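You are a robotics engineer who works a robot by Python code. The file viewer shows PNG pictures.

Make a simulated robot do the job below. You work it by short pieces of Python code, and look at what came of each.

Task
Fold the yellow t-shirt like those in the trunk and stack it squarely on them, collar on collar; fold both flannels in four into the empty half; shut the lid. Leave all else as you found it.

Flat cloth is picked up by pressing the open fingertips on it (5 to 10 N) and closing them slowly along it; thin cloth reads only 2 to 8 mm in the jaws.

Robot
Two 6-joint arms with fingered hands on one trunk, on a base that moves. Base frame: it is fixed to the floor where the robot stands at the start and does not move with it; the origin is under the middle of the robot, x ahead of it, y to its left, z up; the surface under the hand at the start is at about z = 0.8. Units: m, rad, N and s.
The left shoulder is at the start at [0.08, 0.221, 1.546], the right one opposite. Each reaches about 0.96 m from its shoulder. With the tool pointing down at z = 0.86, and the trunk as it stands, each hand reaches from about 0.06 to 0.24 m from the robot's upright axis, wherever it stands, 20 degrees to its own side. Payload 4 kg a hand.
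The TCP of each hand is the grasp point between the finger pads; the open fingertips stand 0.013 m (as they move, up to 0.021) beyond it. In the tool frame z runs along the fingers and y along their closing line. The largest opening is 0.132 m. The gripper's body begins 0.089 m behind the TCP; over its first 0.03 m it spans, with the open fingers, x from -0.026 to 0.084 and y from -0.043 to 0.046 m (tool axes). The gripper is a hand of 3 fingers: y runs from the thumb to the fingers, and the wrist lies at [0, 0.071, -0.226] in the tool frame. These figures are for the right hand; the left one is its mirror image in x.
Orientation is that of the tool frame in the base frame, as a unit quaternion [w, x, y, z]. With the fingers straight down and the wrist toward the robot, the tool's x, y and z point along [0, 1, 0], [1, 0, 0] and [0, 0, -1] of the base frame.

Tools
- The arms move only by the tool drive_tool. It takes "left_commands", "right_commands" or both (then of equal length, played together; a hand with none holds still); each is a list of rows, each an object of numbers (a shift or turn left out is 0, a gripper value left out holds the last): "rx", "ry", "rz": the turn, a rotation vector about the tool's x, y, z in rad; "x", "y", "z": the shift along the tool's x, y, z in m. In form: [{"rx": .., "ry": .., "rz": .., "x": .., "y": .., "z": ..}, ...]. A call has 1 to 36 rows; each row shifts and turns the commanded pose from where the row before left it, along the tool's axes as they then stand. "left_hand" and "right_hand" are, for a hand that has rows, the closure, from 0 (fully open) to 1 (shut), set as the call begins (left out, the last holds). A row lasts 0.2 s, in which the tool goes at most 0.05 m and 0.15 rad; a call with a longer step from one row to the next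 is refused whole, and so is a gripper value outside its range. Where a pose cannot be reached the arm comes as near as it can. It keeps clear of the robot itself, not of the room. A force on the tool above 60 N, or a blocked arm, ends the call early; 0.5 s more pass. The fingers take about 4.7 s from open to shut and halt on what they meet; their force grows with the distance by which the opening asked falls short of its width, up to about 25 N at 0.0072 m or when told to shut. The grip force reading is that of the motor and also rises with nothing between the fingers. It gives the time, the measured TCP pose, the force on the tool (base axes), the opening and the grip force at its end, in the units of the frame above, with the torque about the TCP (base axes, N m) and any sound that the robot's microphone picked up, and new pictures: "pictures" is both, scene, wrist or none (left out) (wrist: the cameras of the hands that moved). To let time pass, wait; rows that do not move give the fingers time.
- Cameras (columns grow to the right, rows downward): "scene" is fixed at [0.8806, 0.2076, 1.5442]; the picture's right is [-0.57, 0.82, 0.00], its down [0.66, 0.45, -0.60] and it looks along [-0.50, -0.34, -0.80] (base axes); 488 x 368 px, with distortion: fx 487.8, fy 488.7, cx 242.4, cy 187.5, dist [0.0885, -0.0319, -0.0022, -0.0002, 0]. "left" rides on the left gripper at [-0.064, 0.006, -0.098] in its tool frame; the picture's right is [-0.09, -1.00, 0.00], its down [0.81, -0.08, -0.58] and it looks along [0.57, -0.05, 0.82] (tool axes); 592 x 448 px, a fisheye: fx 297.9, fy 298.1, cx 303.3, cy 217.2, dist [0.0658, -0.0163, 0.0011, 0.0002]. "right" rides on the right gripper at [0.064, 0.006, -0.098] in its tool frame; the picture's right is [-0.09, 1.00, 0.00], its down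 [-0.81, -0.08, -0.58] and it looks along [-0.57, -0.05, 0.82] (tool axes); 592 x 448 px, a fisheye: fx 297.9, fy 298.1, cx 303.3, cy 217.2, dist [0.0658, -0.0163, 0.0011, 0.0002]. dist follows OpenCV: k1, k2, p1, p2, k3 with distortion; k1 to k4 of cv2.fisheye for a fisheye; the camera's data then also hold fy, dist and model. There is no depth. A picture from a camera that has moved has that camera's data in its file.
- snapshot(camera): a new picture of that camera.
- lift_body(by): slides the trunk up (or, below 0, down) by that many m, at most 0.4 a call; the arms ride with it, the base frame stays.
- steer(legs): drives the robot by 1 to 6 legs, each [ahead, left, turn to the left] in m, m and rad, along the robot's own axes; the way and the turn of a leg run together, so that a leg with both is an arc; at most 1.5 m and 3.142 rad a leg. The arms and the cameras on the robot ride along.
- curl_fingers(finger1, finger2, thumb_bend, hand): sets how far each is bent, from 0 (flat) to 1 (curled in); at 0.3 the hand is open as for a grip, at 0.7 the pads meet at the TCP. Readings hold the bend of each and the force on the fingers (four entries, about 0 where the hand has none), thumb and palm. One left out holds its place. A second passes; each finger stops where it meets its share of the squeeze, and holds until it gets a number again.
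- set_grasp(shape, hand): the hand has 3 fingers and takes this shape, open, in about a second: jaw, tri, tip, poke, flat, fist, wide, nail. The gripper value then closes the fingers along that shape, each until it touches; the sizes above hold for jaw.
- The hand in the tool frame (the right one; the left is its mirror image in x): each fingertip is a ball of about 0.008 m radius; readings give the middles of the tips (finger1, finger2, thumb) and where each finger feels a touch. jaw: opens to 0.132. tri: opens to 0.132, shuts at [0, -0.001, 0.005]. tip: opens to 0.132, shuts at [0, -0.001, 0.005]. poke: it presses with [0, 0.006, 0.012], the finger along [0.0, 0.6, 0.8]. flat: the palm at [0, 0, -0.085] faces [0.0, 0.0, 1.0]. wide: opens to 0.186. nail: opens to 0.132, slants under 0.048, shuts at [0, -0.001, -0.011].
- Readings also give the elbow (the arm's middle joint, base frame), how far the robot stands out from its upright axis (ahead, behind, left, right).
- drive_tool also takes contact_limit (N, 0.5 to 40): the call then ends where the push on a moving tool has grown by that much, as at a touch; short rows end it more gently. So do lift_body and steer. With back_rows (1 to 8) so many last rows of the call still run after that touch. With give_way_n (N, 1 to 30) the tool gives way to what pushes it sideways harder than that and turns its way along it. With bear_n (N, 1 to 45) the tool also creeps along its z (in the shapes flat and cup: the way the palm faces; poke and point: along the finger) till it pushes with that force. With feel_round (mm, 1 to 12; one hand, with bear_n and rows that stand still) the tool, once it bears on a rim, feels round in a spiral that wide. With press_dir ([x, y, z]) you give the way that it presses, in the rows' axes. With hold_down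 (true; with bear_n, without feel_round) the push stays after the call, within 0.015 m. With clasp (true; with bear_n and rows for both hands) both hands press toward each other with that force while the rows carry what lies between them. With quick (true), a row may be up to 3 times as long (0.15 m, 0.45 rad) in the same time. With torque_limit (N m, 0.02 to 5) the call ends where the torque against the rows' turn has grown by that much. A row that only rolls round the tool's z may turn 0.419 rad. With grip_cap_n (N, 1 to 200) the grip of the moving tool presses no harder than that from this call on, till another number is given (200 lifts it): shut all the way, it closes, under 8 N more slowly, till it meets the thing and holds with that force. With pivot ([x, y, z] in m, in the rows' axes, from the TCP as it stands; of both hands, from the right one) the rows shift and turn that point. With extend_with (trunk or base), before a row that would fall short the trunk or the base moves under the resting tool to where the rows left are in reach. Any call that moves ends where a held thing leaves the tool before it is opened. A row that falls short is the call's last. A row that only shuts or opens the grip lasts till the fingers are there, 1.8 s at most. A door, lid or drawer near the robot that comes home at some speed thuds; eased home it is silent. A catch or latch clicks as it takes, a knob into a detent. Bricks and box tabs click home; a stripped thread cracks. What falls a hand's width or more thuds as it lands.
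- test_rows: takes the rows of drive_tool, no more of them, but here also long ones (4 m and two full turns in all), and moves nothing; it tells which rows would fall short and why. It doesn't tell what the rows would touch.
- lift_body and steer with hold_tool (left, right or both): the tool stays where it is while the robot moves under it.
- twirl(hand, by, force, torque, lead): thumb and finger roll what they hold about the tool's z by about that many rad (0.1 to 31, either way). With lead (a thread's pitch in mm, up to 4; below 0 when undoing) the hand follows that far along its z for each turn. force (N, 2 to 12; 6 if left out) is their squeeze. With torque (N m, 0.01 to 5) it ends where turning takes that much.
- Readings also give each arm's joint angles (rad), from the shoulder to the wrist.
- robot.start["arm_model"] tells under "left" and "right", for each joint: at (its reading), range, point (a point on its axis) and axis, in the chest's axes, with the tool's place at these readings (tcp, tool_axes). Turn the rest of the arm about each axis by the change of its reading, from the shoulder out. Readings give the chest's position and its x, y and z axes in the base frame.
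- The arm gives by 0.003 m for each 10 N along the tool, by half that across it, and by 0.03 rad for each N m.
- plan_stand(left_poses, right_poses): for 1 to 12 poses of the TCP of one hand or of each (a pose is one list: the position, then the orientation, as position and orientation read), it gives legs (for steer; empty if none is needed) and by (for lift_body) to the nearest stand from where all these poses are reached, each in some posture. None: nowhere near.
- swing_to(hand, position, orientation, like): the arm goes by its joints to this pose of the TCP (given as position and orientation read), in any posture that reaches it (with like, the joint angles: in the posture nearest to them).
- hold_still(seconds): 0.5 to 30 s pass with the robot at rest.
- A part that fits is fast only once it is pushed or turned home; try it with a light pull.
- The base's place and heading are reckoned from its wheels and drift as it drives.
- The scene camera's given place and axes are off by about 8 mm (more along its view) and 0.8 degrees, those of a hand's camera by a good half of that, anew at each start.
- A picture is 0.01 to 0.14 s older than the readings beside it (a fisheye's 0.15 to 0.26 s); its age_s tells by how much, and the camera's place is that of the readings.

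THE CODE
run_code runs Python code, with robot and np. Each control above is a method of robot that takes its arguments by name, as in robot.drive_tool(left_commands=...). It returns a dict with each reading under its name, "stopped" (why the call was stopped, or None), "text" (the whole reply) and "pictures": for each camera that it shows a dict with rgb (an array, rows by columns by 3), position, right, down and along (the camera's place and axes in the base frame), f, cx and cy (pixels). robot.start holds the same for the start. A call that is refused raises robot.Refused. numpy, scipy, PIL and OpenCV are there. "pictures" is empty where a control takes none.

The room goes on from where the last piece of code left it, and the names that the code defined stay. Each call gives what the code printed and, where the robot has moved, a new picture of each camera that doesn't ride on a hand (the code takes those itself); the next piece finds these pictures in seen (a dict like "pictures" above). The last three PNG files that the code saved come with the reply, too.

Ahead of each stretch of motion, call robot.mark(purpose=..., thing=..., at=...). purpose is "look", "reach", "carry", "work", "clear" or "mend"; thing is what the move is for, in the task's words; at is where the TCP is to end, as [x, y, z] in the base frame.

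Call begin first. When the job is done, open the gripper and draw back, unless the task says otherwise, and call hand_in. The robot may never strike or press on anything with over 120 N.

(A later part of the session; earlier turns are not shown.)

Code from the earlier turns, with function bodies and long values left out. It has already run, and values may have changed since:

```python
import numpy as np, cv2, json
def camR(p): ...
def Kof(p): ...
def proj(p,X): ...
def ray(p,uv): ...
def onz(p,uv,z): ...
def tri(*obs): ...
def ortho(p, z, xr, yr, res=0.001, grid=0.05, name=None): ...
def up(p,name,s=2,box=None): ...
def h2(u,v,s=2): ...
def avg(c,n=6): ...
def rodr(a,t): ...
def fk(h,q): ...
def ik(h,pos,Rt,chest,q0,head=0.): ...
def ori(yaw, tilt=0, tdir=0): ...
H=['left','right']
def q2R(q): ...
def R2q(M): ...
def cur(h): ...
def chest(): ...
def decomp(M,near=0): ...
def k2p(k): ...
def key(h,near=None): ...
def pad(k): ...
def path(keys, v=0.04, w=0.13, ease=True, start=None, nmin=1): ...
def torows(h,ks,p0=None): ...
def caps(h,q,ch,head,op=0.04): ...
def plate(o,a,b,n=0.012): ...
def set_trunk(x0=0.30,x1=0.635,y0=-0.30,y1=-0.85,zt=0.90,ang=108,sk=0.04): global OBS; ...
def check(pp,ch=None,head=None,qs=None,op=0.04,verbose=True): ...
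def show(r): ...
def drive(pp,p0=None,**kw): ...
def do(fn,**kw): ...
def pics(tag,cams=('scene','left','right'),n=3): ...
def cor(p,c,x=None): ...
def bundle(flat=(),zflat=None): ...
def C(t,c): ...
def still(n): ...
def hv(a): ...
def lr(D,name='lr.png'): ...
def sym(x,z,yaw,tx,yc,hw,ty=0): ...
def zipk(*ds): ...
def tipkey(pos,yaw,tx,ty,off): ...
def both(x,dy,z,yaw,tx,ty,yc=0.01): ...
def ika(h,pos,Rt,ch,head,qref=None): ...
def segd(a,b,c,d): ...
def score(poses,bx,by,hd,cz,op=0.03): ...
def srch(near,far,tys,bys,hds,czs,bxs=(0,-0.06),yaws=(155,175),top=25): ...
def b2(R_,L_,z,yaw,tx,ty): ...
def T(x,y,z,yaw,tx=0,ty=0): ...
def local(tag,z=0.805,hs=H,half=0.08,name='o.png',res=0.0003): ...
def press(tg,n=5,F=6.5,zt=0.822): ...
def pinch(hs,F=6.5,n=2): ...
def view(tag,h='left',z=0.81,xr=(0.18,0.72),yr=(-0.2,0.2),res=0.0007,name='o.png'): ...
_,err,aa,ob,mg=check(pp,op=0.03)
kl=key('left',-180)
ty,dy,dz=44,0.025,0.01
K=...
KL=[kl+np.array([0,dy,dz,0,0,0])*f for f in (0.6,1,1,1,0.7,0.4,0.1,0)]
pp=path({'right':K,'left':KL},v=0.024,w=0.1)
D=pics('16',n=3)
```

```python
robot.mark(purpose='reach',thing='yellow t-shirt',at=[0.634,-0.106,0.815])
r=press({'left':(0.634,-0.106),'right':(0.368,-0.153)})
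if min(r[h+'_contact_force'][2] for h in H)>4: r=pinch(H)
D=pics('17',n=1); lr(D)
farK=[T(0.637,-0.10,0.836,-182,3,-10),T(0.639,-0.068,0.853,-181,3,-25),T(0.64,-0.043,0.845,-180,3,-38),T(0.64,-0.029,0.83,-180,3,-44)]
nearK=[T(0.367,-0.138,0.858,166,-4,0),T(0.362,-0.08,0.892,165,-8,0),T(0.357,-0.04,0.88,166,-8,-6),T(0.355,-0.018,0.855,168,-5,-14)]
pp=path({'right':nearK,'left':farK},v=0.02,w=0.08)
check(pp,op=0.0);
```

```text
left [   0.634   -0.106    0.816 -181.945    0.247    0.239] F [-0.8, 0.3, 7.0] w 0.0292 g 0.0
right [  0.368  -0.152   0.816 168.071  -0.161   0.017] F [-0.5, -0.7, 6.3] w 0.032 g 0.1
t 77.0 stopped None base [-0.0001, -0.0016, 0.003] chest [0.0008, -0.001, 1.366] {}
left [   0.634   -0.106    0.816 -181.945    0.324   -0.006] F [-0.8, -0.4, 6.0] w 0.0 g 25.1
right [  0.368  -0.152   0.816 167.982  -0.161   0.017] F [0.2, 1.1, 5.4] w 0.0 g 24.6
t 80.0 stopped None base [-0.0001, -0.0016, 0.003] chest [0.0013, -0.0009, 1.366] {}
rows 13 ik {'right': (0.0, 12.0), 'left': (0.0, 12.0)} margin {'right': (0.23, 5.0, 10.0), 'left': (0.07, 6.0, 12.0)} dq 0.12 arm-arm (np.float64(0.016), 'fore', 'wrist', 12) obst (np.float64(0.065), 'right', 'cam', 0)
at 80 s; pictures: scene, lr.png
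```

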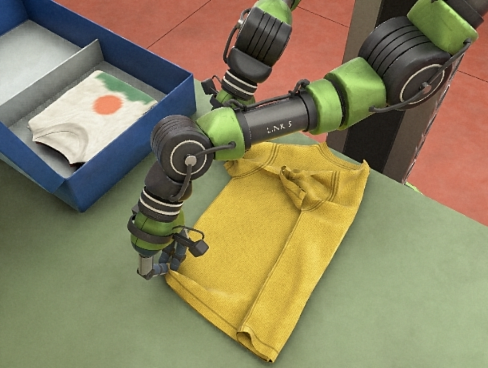

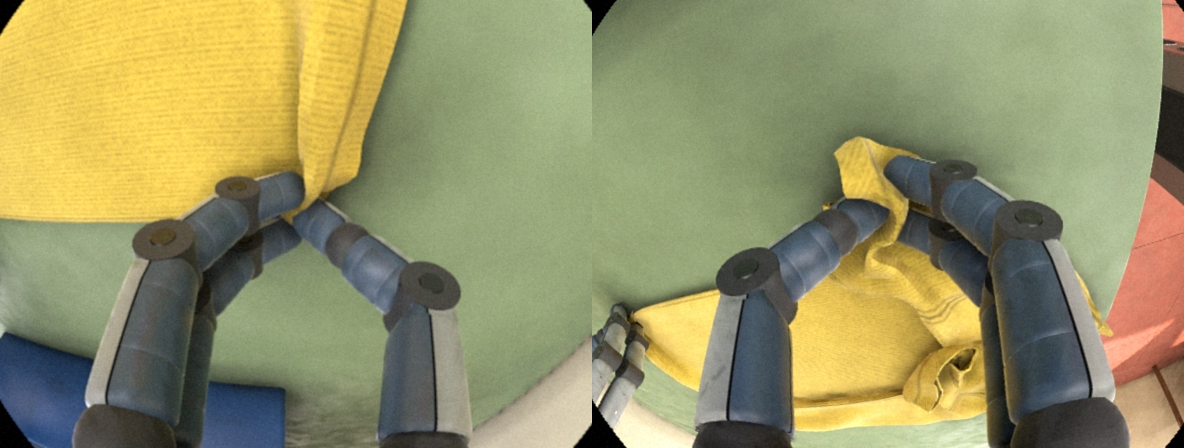

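```python
print(onz(C('17','scene'),[(273,363),(316,277),(362,192),(366,163),(320,141)],0.81))
farK=[T(0.637,-0.10,0.836,-182,3,-10),T(0.639,-0.07,0.851,-181,3,-25),T(0.64,-0.047,0.843,-180,3,-38),T(0.64,-0.034,0.83,-180,3,-44)]
nearK=[T(0.367,-0.138,0.858,166,-4,0),T(0.364,-0.085,0.888,165,-8,0),T(0.361,-0.048,0.876,166,-8,-6),T(0.36,-0.026,0.853,168,-5,-14)]
pp=path({'right':nearK,'left':farK},v=0.02,w=0.08)
robot.mark(purpose='work',thing='yellow t-shirt',at=[0.64,-0.034,0.83])
r=drive(pp)
D=pics('18',n=2); lr(D); view('18','right')
```

```text
[[ 0.671  0.124  0.81 ]
 [ 0.514  0.111  0.81 ]
 [ 0.312  0.1    0.81 ]
 [ 0.244  0.076  0.81 ]
 [ 0.242 -0.025  0.81 ]]
left [   0.639   -0.03     0.832 -179.825    2.641  -43.757] F [-0.9, 1.3, 2.5] w 0.0 g 25.1
right [  0.36   -0.024   0.856 167.969  -4.714 -13.72 ] F [0.2, -0.1, 0.4] w 0.0 g 24.9
t 83.7 stopped None base [-0.0001, -0.0016, 0.003] chest [0.0027, 0.0002, 1.3659] {}
at 86 s; pictures: scene, lr.png, o.png
```

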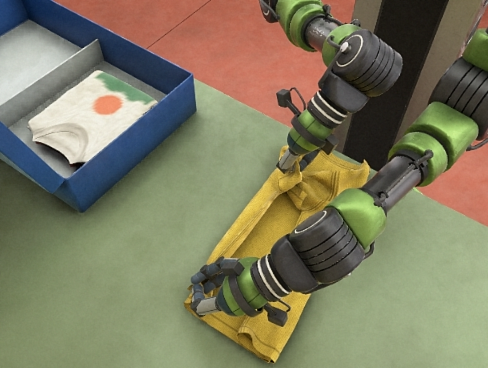

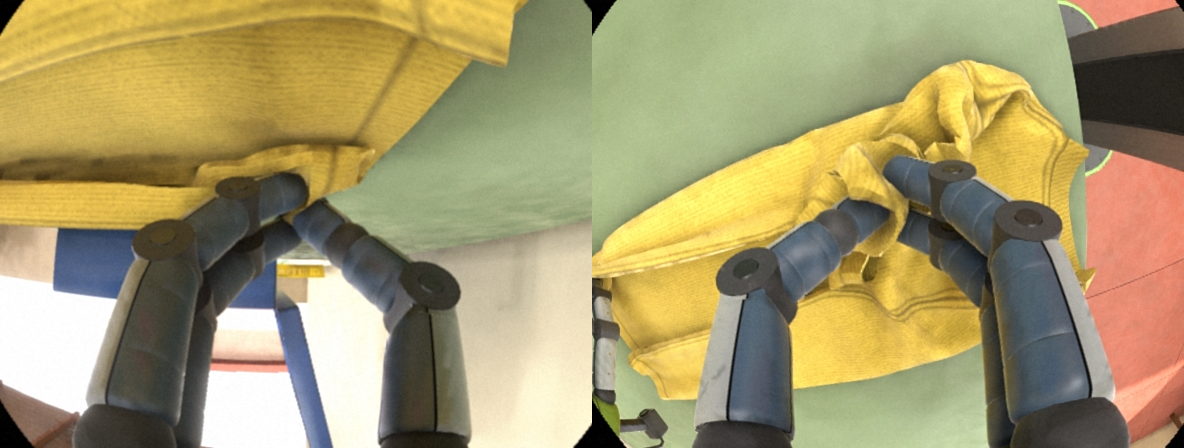

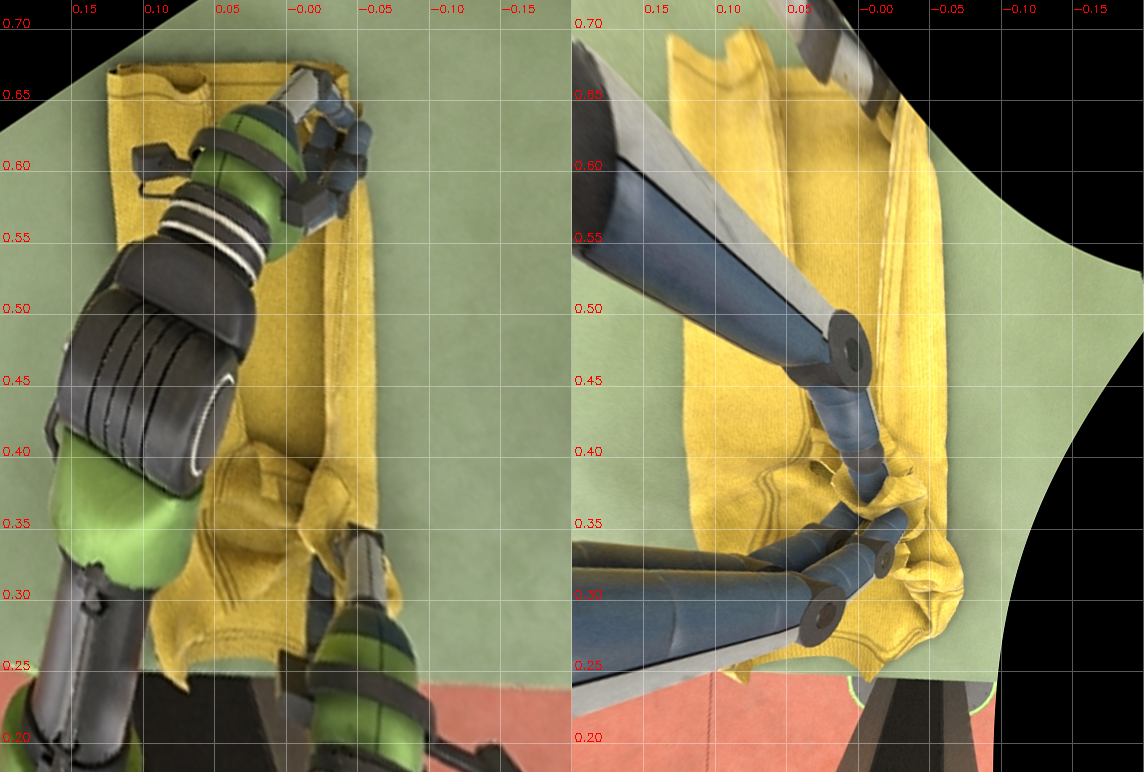

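```python
farK=[T(0.64,-0.005,0.831,-180,3,-44),T(0.638,0.03,0.846,-179,3,-42),T(0.625,0.11,0.89,-174,0,-28),T(0.61,0.16,0.90,-170,0,-18)]
nearK=[T(0.359,-0.016,0.853,168,-5,-13),T(0.358,-0.006,0.851,168,-5,-14),T(0.356,0.003,0.847,167,-2,-26),T(0.354,0.008,0.84,166,2,-42)]
pp=path({'right':nearK,'left':farK},v=0.026,w=0.1)
_,err,aa,ob,mg=check(pp,op=0.03)
if aa[0]>0.005 and max(e[0] for e in err.values())<0.002:
    robot.mark(purpose='work',thing='yellow t-shirt',at=[0.354,0.008,0.84])
    r=do('drive_tool',left_commands=still(1),left_hand=0.75)
    r=drive(pp)
    D=pics('19',n=2); lr(D); view('19','right')
```

```text
rows 11 ik {'right': (0.0, 10.0), 'left': (0.0, 10.0)} margin {'right': (0.12, 5.0, 10.0), 'left': (0.02, 6.0, 1.0)} dq 0.1 arm-arm (np.float64(-0.05), 'fore', 'wrist', 10) obst (np.float64(0.185), 'right', 'upper', 3)
at 86 s; pictures: none, as the robot has not moved
```

```python
farK=[T(0.64,-0.005,0.831,-179,3,-44),T(0.638,0.03,0.846,-177,3,-42),T(0.625,0.11,0.89,-173,0,-30),T(0.61,0.17,0.905,-168,0,-22)]
nearK=[T(0.359,-0.016,0.853,168,-5,-12),T(0.358,-0.006,0.851,168,-5,-12),T(0.356,0.003,0.847,167,-3,-18),T(0.354,0.008,0.842,166,0,-25)]
pp=path({'right':nearK,'left':farK},v=0.026,w=0.1)
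_,err,aa,ob,mg=check(pp,op=0.03)
if aa[0]>0.005 and max(e[0] for e in err.values())<0.002:
    robot.mark(purpose='work',thing='yellow t-shirt',at=[0.354,0.008,0.84])
    r=do('drive_tool',left_commands=still(1),left_hand=0.75)
    r=drive(pp)
    D=pics('19',n=2); lr(D); view('19','right')
```

```text
rows 10 ik {'right': (0.0, 9.0), 'left': (0.0, 9.0)} margin {'right': (0.2, 5.0, 9.0), 'left': (0.05, 6.0, 1.0)} dq 0.1 arm-arm (np.float64(-0.008), 'fore', 'wrist', 9) obst (np.float64(0.186), 'right', 'upper', 5)
at 86 s; pictures: none, as the robot has not moved
```

```python
farK=[T(0.64,-0.005,0.831,-179,3,-44),T(0.638,0.03,0.846,-177,3,-42),T(0.625,0.125,0.89,-173,0,-30),T(0.60,0.215,0.91,-166,0,-22)]
nearK=[T(0.359,-0.016,0.853,168,-5,-12),T(0.358,-0.006,0.851,168,-5,-12),T(0.356,0.003,0.847,167,-3,-17),T(0.354,0.008,0.842,166,0,-23)]
pp=path({'right':nearK,'left':farK},v=0.028,w=0.1)
_,err,aa,ob,mg=check(pp,op=0.03)
if aa[0]>0.003 and max(e[0] for e in err.values())<0.002:
    robot.mark(purpose='work',thing='yellow t-shirt',at=[0.354,0.008,0.84])
    r=do('drive_tool',left_commands=still(1),left_hand=0.75)
    r=drive(pp)
    D=pics('19',n=2); lr(D); view('19','right')
```

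```text
rows 11 ik {'right': (0.0, 10.0), 'left': (0.0, 10.0)} margin {'right': (0.21, 5.0, 10.0), 'left': (0.06, 6.0, 1.0)} dq 0.09 arm-arm (np.float64(0.016), 'fore', 'wrist', 10) obst (np.float64(0.186), 'right', 'upper', 4)
left [   0.639   -0.03     0.832 -179.825    2.641  -43.757] F [-0.3, 1.3, 2.2] w 0.0353 g 0.0
right [  0.36   -0.024   0.856 167.969  -4.714 -13.72 ] F [-0.3, -0.2, 0.6] w 0.0 g 25.7
t 87.5 stopped None base [-0.0001, -0.0016, 0.003] chest [0.0028, 0.0002, 1.3659] {}
left [   0.601    0.218    0.913 -166.078    0.118  -22.51 ] F [0.7, 0.6, 1.2] w 0.0342 g 0.1
right [  0.354   0.01    0.846 166.314   0.013 -23.182] F [0.2, 0.1, 0.3] w 0.0 g 24.6
t 90.6 stopped None base [-0.0001, -0.0016, 0.003] chest [0.0027, 0.0011, 1.3659] {}
at 91 s; pictures: scene, lr.png, o.png
```

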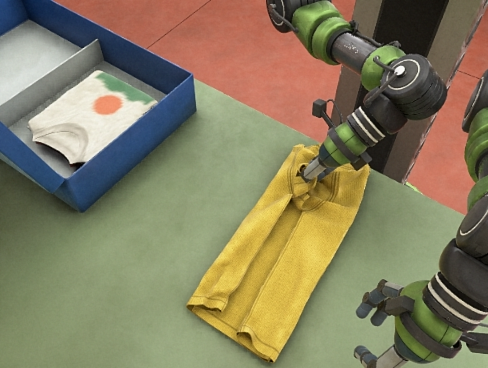

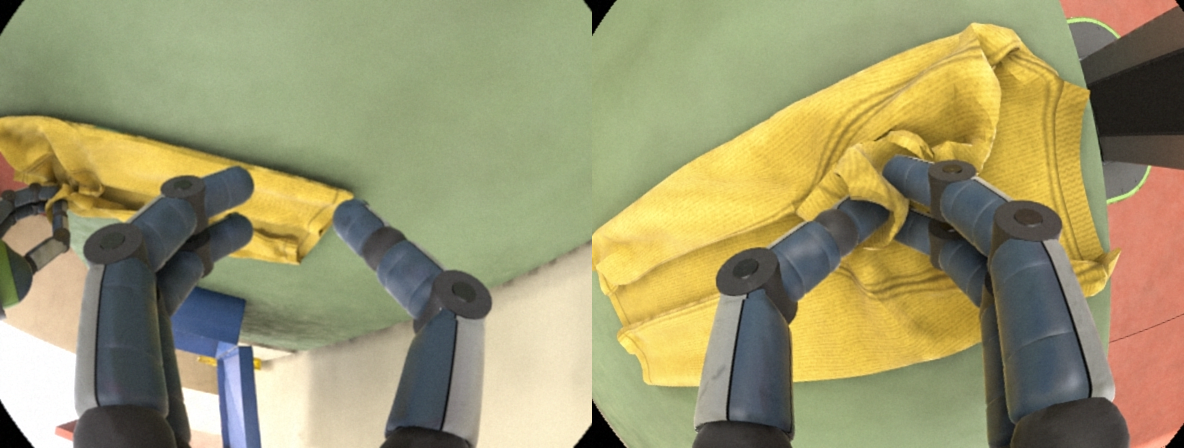

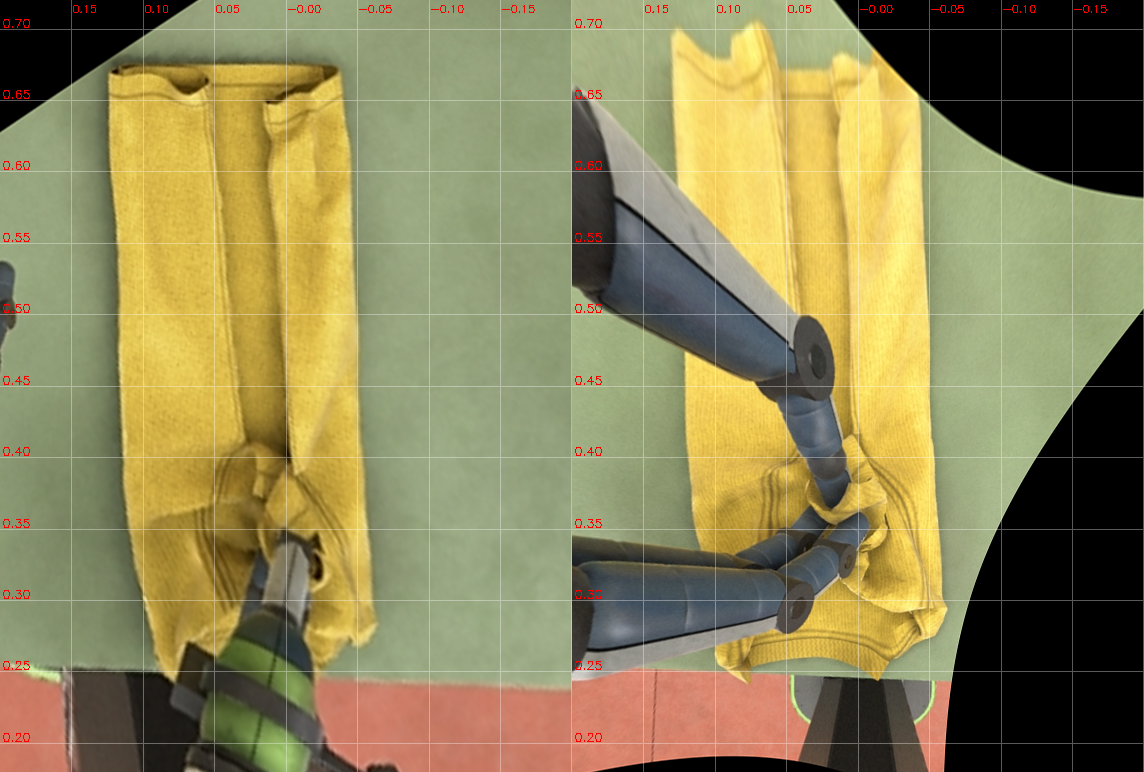

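```python
robot.mark(purpose='clear',thing='yellow t-shirt',at=[0.355,-0.04,0.89])
r=do('drive_tool',right_commands=still(1),right_hand=0.70)
pp=path({'right':[T(0.354,0.012,0.875,166,0,-20),T(0.354,-0.015,0.892,166,-2,-20),T(0.354,-0.055,0.885,166,-2,-20)]},v=0.025)
check(pp); r=drive(pp)
D=pics('20',n=3); lr(D); up(D['scene'],'s.png',6,(250,110,400,250))
```

```text
left [   0.601    0.218    0.913 -166.078    0.118  -22.51 ] F [0.6, 0.7, 1.4] w 0.0342 g 0.1
right [  0.355   0.01    0.845 166.314   0.013 -23.182] F [-0.1, 0.4, -0.3] w 0.0412 g 0.1
t 91.6 stopped None base [-0.0001, -0.0016, 0.003] chest [0.0027, 0.001, 1.3659] {}
rows 6 ik {'right': (0.0, 5.0)} margin {'right': (0.14, 5.0, 2.0)} dq 0.06 arm-arm (np.float64(0.02), 'fore', 'wrist', 0) obst (np.float64(0.187), 'right', 'upper', 3)
left [   0.601    0.217    0.913 -166.078    0.118  -22.51 ] F [0.6, 0.6, 1.5] w 0.0342 g 0.1
right [  0.354  -0.053   0.89  165.811  -2.08  -20.011] F [-0.5, 0.8, 0.3] w 0.041 g 0.0
t 93.6 stopped None base [-0.0001, -0.0016, 0.003] chest [0.0026, 0.0008, 1.3659] {}
at 94 s; pictures: scene, lr.png, s.png
```

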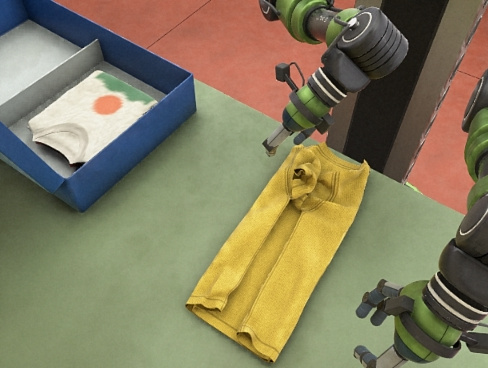

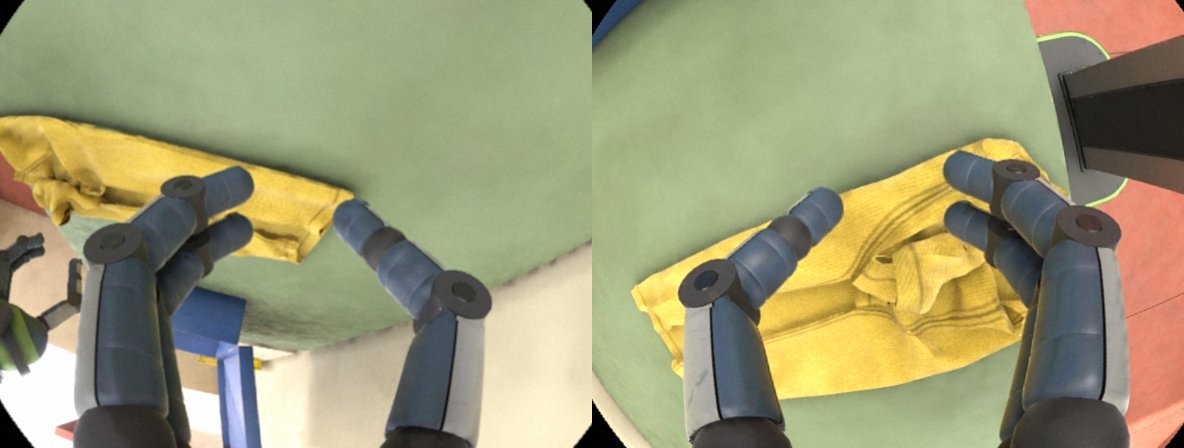

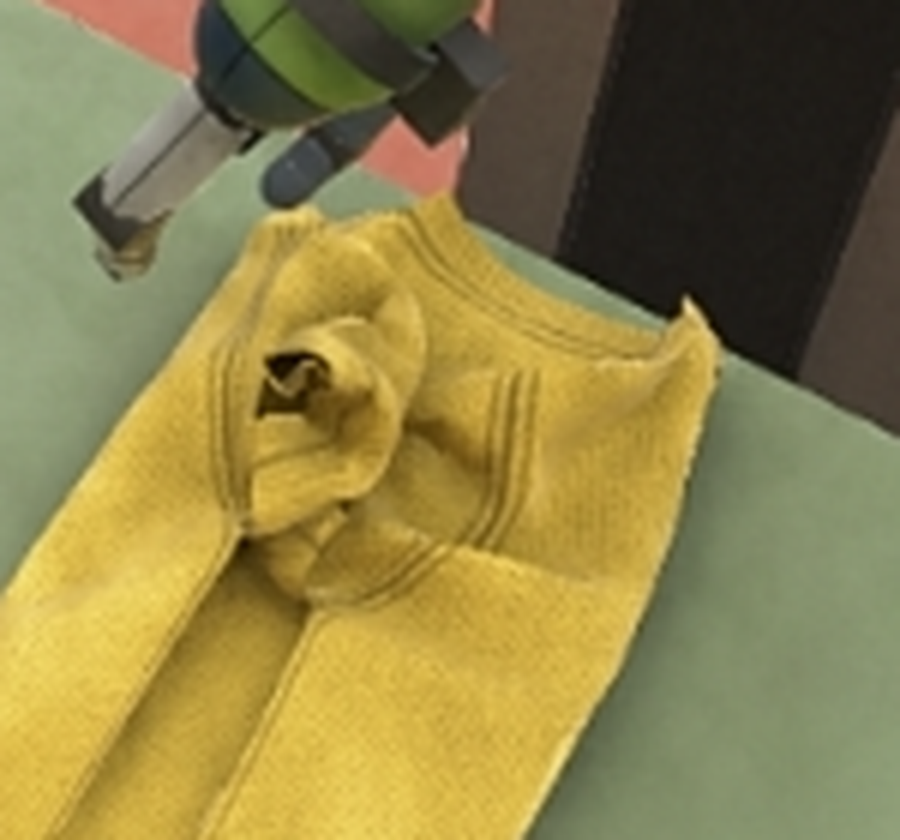

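```python
kl=key('left',-166)
K=[T(0.357,-0.045,0.852,168,-2,-18),T(0.358,0.0,0.843,170,-2,-10),T(0.358,0.05,0.835,174,-2,0),T(0.358,0.085,0.834,176,-2,8),T(0.38,0.085,0.875,176,-2,12),T(0.52,0.01,0.89,176,2,10),T(0.635,-0.015,0.872,176,1,8),T(0.651,-0.016,0.85,176,0,8)]
KL=[kl,kl,kl,kl,kl,T(0.62,0.18,0.895,-170,0,-16),T(0.645,0.11,0.872,-176,0,-9),T(0.651,0.098,0.85,-176,0,-8)]
pp=path({'right':K,'left':KL},v=0.027,w=0.1)
_,err,aa,ob,mg=check(pp,op=0.035)
if aa[0]>0.005 and max(e[0] for e in err.values())<0.002:
    robot.mark(purpose='work',thing='yellow t-shirt',at=[0.651,-0.016,0.85])
    r=drive(pp)
    D=pics('21',n=3); lr(D); view('21','right'); local('21',z=0.815,name='a.png')
```

```text
rows 21 ik {'right': (0.0, 20.0), 'left': (0.0, 20.0)} margin {'right': (0.23, 5.0, 0.0), 'left': (0.12, 6.0, 12.0)} dq 0.11 arm-arm (np.float64(0.01), 'wrist', 'wrist', 20) obst (np.float64(0.14), 'right', 'upper', 17)
left [   0.65     0.098    0.855 -175.776   -0.037   -7.791] F [0.5, 0.7, 0.1] w 0.0342 g 0.0
right [  0.651  -0.017   0.855 176.101  -0.054   7.954] F [-0.3, 0.1, 0.0] w 0.041 g 0.0
t 98.4 stopped None base [-0.0001, -0.0016, 0.003] chest [0.0038, 0.0003, 1.3659] {}
at 98 s; pictures: scene, lr.png, o.png, a.png
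```

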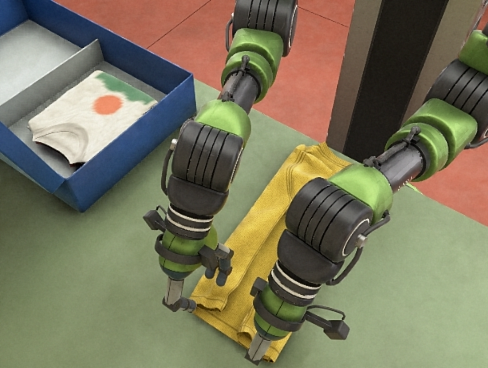

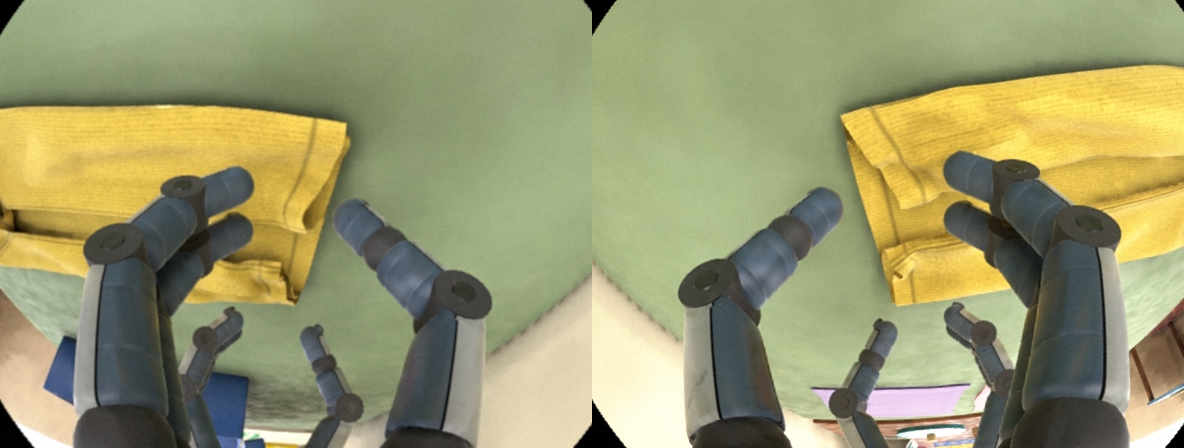

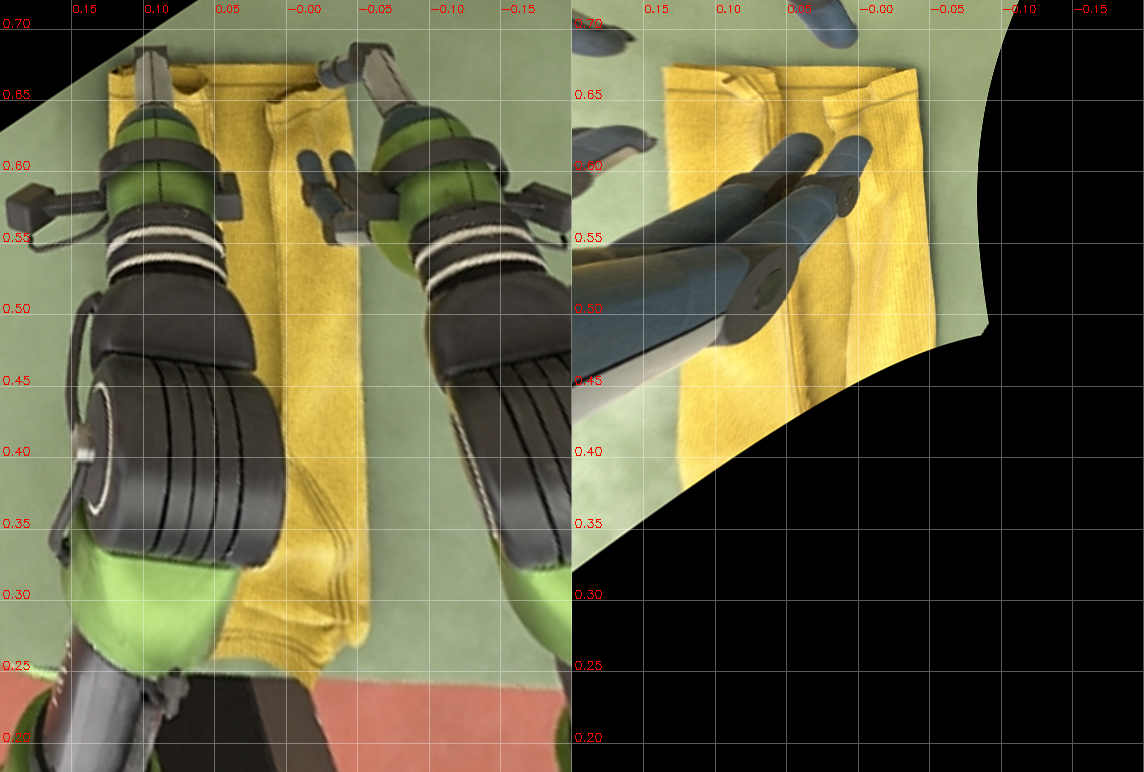

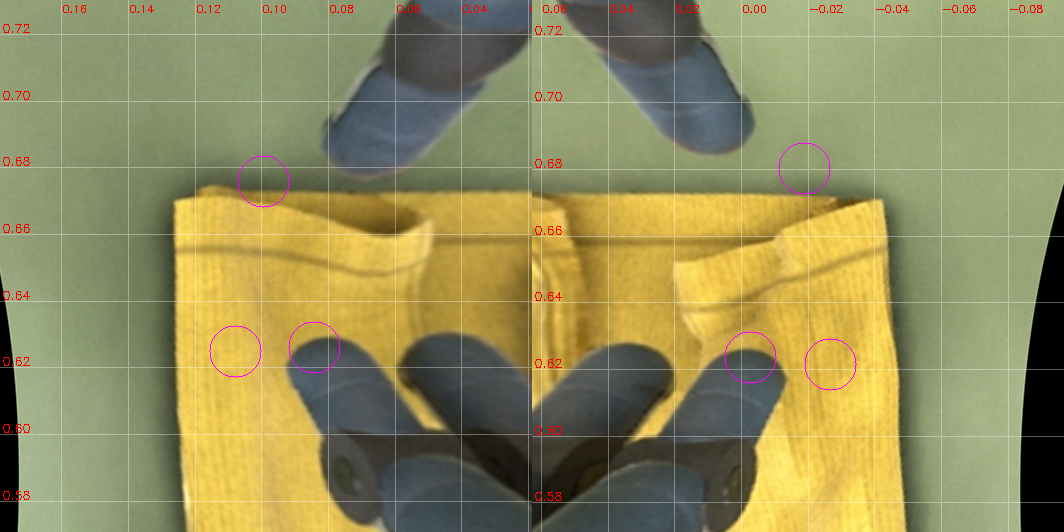

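```python
def press(tg,n=5,F=6.5,zt=0.823,**kw):
    a={}
    for h,xy in tg.items():
        k=key(h); k2=k.copy(); k2[:2]=xy[:2]; z=xy[2] if len(xy)>2 else zt; k2[2]=z
        ks=[k2.copy() for _ in range(3)]; ks[0][2]=k[2]+(z-k[2])*0.45; ks[1][2]=k[2]+(z-k[2])*0.8
        a[h+'_commands']=torows(h,ks)+still(n)
    return do('drive_tool',bear_n=F,**a,**kw)
robot.mark(purpose='reach',thing='yellow t-shirt',at=[0.644,-0.018,0.817])
r=press({'left':(0.644,0.101),'right':(0.643,-0.018)},zt=0.83,right_hand=0.74)
if min(r[h+'_contact_force'][2] for h in H)>4: r=pinch(H)
D=pics('22',n=1); lr(D)
```

```text
left [   0.644    0.1      0.82  -175.86    -0.043   -7.786] F [0.4, 0.0, 2.3] w 0.034 g 0.0
right [  0.643  -0.016   0.818 176.101   0.024   7.87 ] F [-1.1, -0.8, 5.4] w 0.0329 g 0.0
t 100.3 stopped None base [-0.0001, -0.0016, 0.003] chest [0.003, 0.0001, 1.366] {}
at 100 s; pictures: scene, lr.png
```

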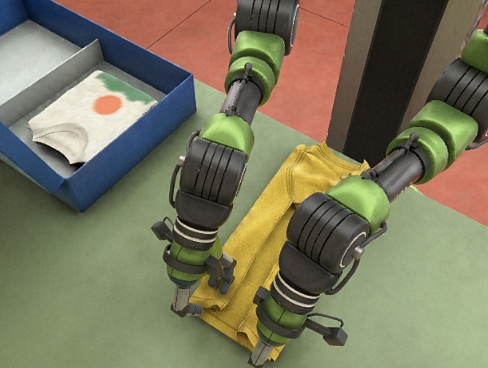

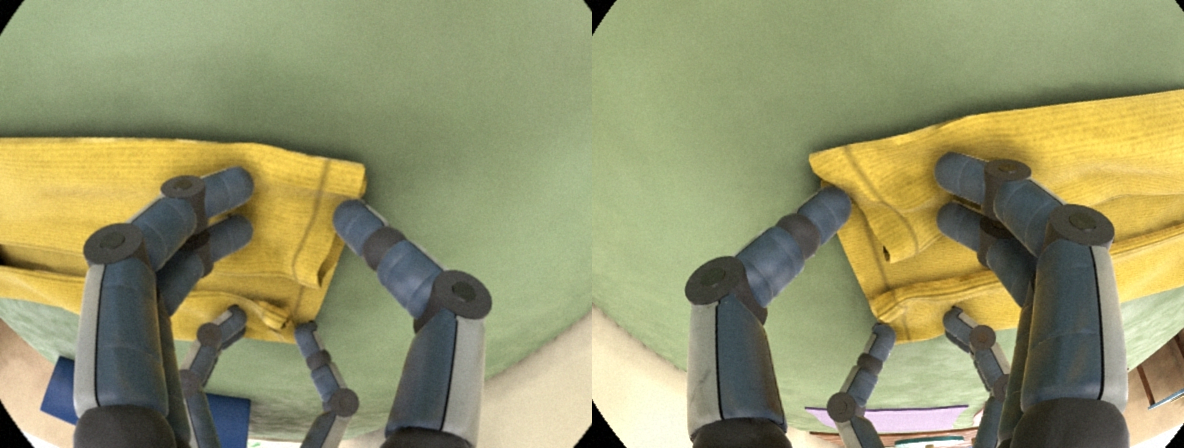

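```python
r=do('drive_tool',left_commands=still(3),right_commands=still(3),bear_n=7)
if min(r[h+'_contact_force'][2] for h in H)>4: r=pinch(H,F=7)
D=pics('22',n=1); lr(D)
print(onz(C('22','scene'),[(322,143),(368,163)],0.81))
```

```text
left [   0.644    0.1      0.819 -175.86    -0.043   -7.786] F [0.1, 0.0, 5.5] w 0.0338 g 0.2
right [  0.643  -0.016   0.818 176.101  -0.059   7.792] F [-0.9, -0.9, 7.1] w 0.0344 g 0.0
t 101.1 stopped None base [-0.0001, -0.0016, 0.003] chest [0.0022, -0.0001, 1.3661] {}
left [   0.645    0.099    0.818 -175.86     0.035   -7.702] F [-1.4, 0.2, 7.6] w 0.0 g 24.5
right [  0.644  -0.015   0.817 176.101   0.192   8.026] F [-2.2, 0.2, 8.0] w 0.0 g 24.8
t 104.1 stopped None base [-0.0001, -0.0016, 0.003] chest [0.0015, 0.0001, 1.3661] {}
[[ 0.244 -0.019  0.81 ]
 [ 0.241  0.08   0.81 ]]
at 104 s; pictures: scene, lr.png
```

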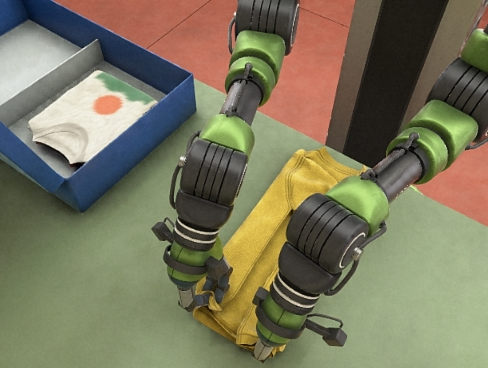

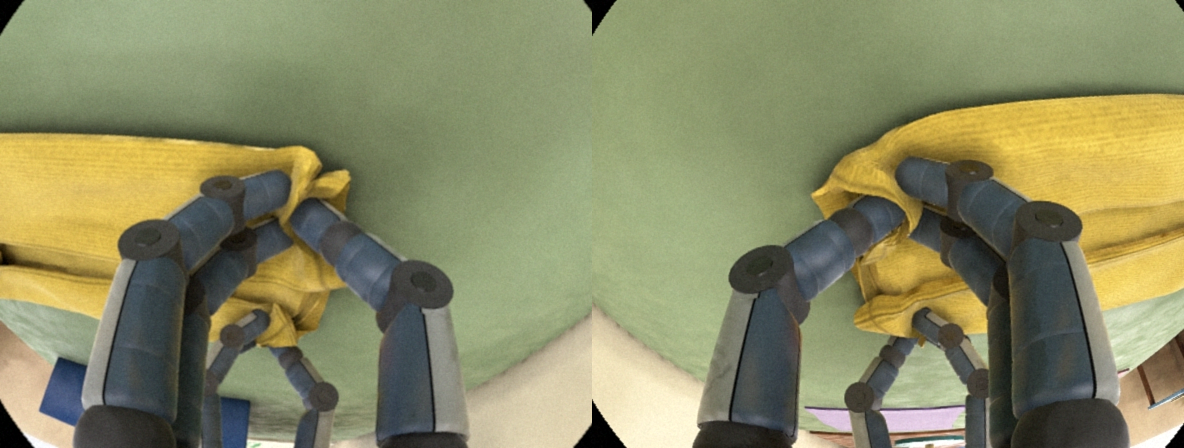

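```python
def S2(x,z,tx,yc,hw,yaw=176,ty=8): return {'right':T(x,yc-hw,z,yaw,tx,ty),'left':T(x,yc+hw,z,-yaw,tx,-ty)}
pp=path(zipk(S2(0.628,0.865,4,0.041,0.059),S2(0.56,0.94,12,0.038,0.061),S2(0.47,0.962,20,0.033,0.061),S2(0.385,0.925,28,0.028,0.061),S2(0.338,0.868,32,0.026,0.061)),v=0.024,w=0.1)
_,err,aa,ob,mg=check(pp,op=0.0)
print(robot.test_rows(left_commands=torows('left',pp['left']),right_commands=torows('right',pp['right']))['text'][:300])
if aa[0]>0.0 and max(e[0] for e in err.values())<0.002:
    robot.mark(purpose='work',thing='yellow t-shirt',at=[0.338,-0.035,0.87])
    r=drive(pp)
    D=pics('23',n=3); lr(D); view('23','right',z=0.82,xr=(0.18,0.56),yr=(-0.14,0.18),res=0.0005)
```

```text
rows 19 ik {'right': (0.0, 18.0), 'left': (0.0, 18.0)} margin {'right': (0.2, 3.0, 13.0), 'left': (0.12, 3.0, 13.0)} dq 0.17 arm-arm (np.float64(0.01), 'wrist', 'wrist', 0) obst (np.float64(0.139), 'right', 'upper', 3)
every row is in reach
left fingertips at the last pose, as now bent (base frame): [[0.33, 0.099, 0.859], [0.334, 0.076, 0.863], [0.343, 0.089, 0.869]]
right fingertips at the last pose, as now bent (base frame): [[0.328, -0.045, 0.86], [0.331, -0.021, 0.862], [0.339, -0.035, 0.868]]
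left [   0.335    0.089    0.869 -176.283   31.669   -8.342] F [-1.0, 1.7, 1.2] w 0.0 g 25.2
right [  0.334  -0.035   0.87  176.201  31.563   7.745] F [-0.3, -2.2, -1.7] w 0.0 g 25.5
t 108.9 stopped None base [-0.0001, -0.0016, 0.003] chest [0.0005, 0.0002, 1.3659] {}
at 109 s; pictures: scene, lr.png, o.png
```

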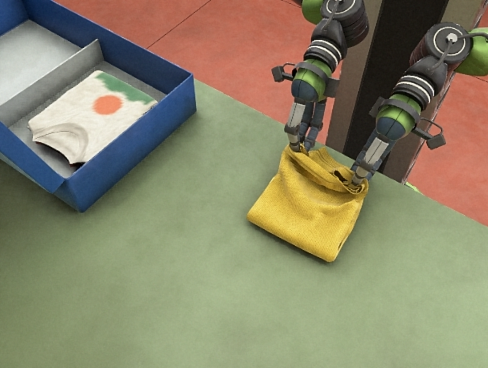

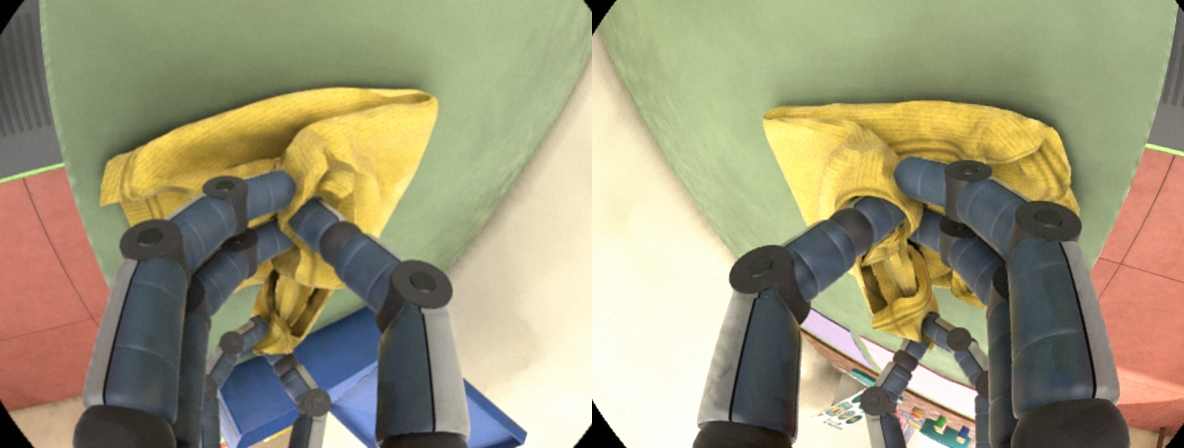

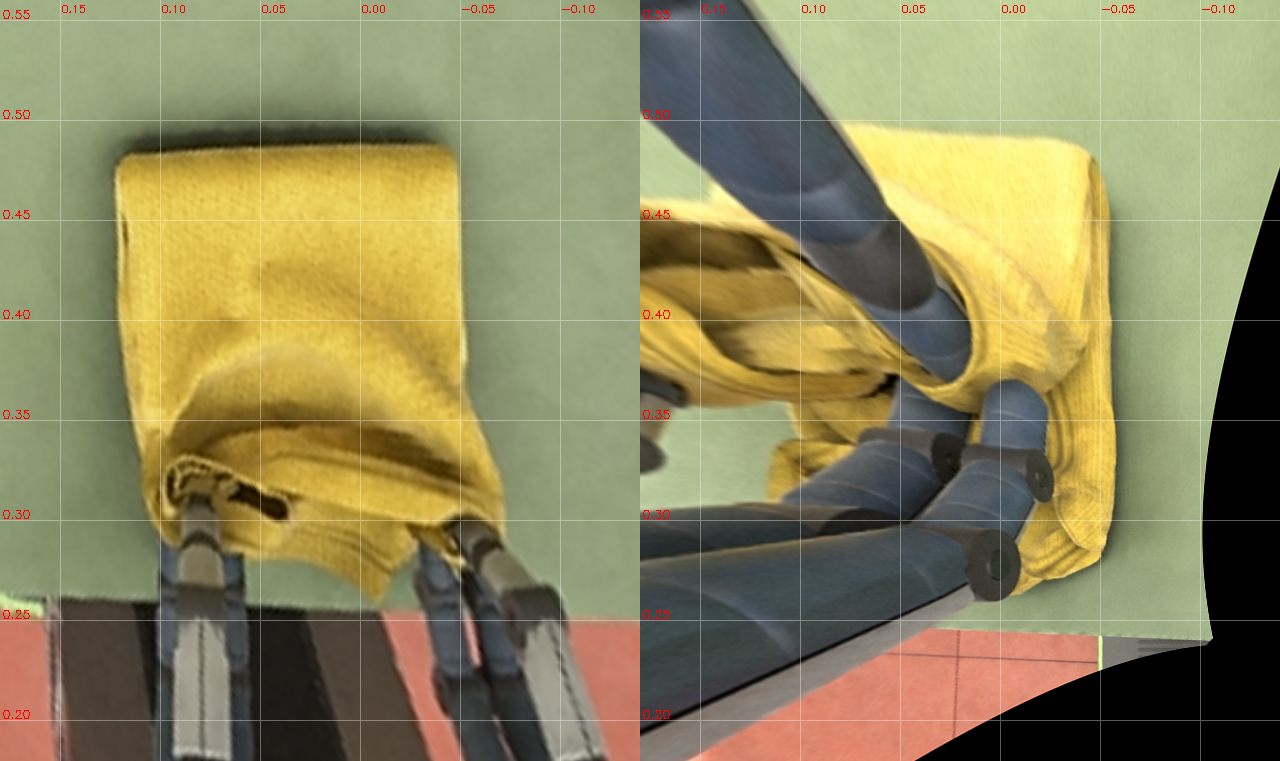

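```python
pp=path(zipk(S2(0.318,0.861,32,0.026,0.061),S2(0.303,0.853,30,0.026,0.061)),v=0.014)
check(pp,op=0.0)
r=drive(pp)
robot.mark(purpose='clear',thing='yellow t-shirt',at=[0.303,-0.035,0.855])
r=do('drive_tool',left_commands=still(1),right_commands=still(1),left_hand=0.6,right_hand=0.6)
D=pics('24',n=3); lr(D); up(D['scene'],'s.png',6,(230,120,400,280))
```

```text
rows 4 ik {'right': (0.0, 3.0), 'left': (0.0, 3.0)} margin {'right': (0.34, 3.0, 0.0), 'left': (0.28, 3.0, 1.0)} dq 0.08 arm-arm (np.float64(0.047), 'wrist', 'wrist', 0) obst (np.float64(0.17), 'right', 'cam', 0)
left [   0.301    0.088    0.857 -175.708   30.339   -7.893] F [-0.3, 2.1, 1.3] w 0.0 g 25.4
right [  0.301  -0.035   0.856 175.957  30.505   8.12 ] F [0.5, -2.1, -2.4] w 0.0 g 24.8
t 110.2 stopped None base [-0.0001, -0.0016, 0.003] chest [0.0005, 0.0002, 1.3659] {}
left [   0.301    0.088    0.857 -175.876   30.329   -7.937] F [-0.4, 2.4, 1.2] w 0.0535 g 0.1
right [  0.301  -0.035   0.856 175.876  30.333   8.101] F [0.1, -2.2, -2.2] w 0.0533 g 0.0
t 111.4 stopped None base [-0.0001, -0.0016, 0.003] chest [0.0005, 0.0002, 1.3659] {}
at 112 s; pictures: scene, lr.png, s.png
```

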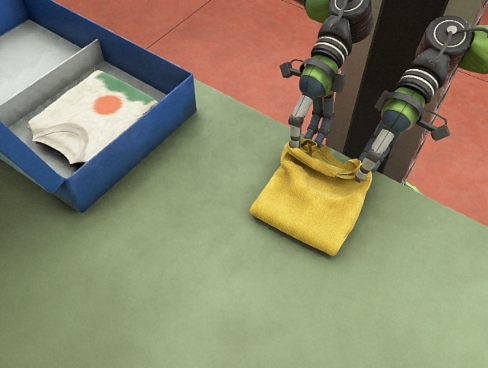

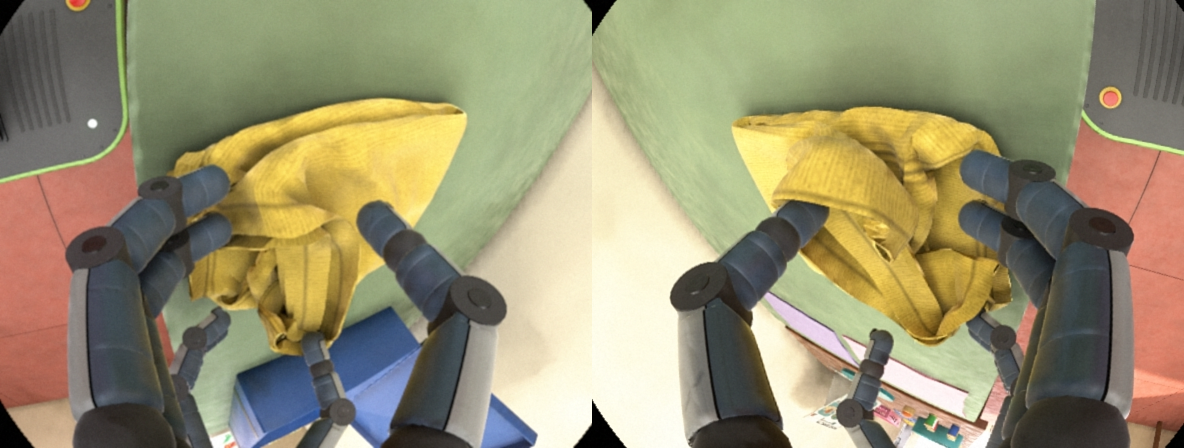

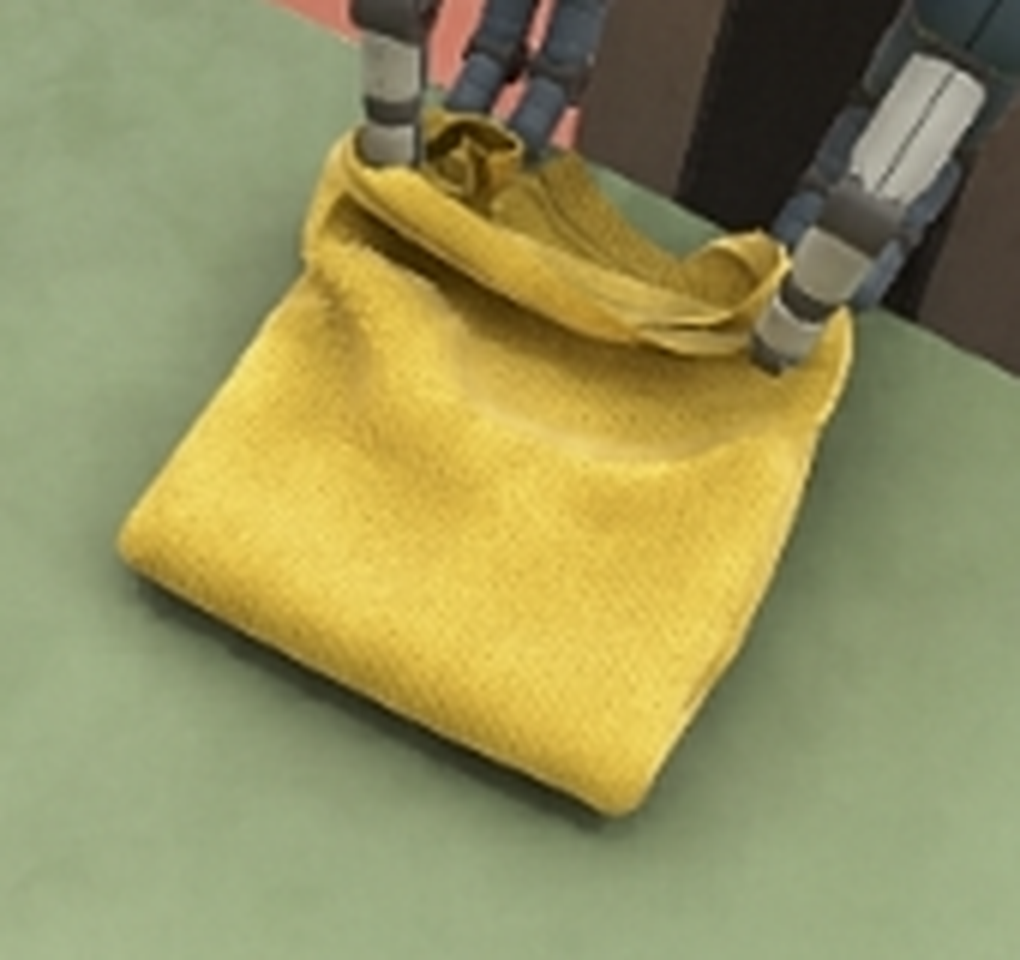

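```python
th=[0,-0.036,0.004]
def TH(x,z,tx,yc=0.026,hw=0.059,yaw=176,ty=8): return {'right':tipkey([x,yc-hw,z],yaw,tx,ty,th),'left':tipkey([x,yc+hw,z],-yaw,tx,-ty,th)}
for h in H: p,M=cur(h); print(p+M@np.array(th))
pp=path(zipk(TH(0.315,0.858,16),TH(0.285,0.847,2),TH(0.255,0.841,-10),TH(0.24,0.843,-16),TH(0.237,0.868,-18),TH(0.26,0.895,-18)),v=0.016,w=0.1)
_,err,aa,ob,mg=check(pp,op=0.05)
tr=robot.test_rows(left_commands=torows('left',pp['left']),right_commands=torows('right',pp['right']))['text'];print(tr[:300])
if aa[0]>0.0 and max(e[0] for e in err.values())<0.002 and tr.startswith('every'):
    robot.mark(purpose='work',thing='yellow t-shirt',at=list(pp['right'][-1][:3]))
    r=drive(pp)
    D=pics('25',n=3); lr(D); up(D['scene'],'s.png',6,(230,120,400,280)); ortho(C('25','scene'),0.82,(0.18,0.56),(-0.14,0.18),res=0.0005,name='o.png');
```

```text
[0.334 0.091 0.871]
[ 0.335 -0.039  0.87 ]
rows 14 ik {'right': (0.0, 13.0), 'left': (0.0, 13.0)} margin {'right': (0.1, 3.0, 12.0), 'left': (0.03, 3.0, 12.0)} dq 0.14 arm-arm (np.float64(0.021), 'wrist', 'wrist', 13) obst (np.float64(0.175), 'right', 'cam', 0)
every row is in reach
left fingertips at the last pose, as now bent (base frame): [[0.193, 0.093, 0.915], [0.195, 0.069, 0.917], [0.261, 0.085, 0.895]]
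right fingertips at the last pose, as now bent (base frame): [[0.191, -0.041, 0.915], [0.193, -0.018, 0.918], [0.26, -0.033, 0.895]]
left [   0.227    0.084    0.911 -175.971  -17.972   -7.801] F [0.6, 0.2, -0.2] w 0.0536 g 0.1
right [  0.228  -0.032   0.911 176.135 -18.061   7.858] F [-0.8, 1.9, 1.1] w 0.0533 g 0.1
t 115.4 stopped None base [-0.0001, -0.0016, 0.003] chest [0.001, 0.0001, 1.3659] {}
at 115 s; pictures: scene, lr.png, s.png, o.png
```

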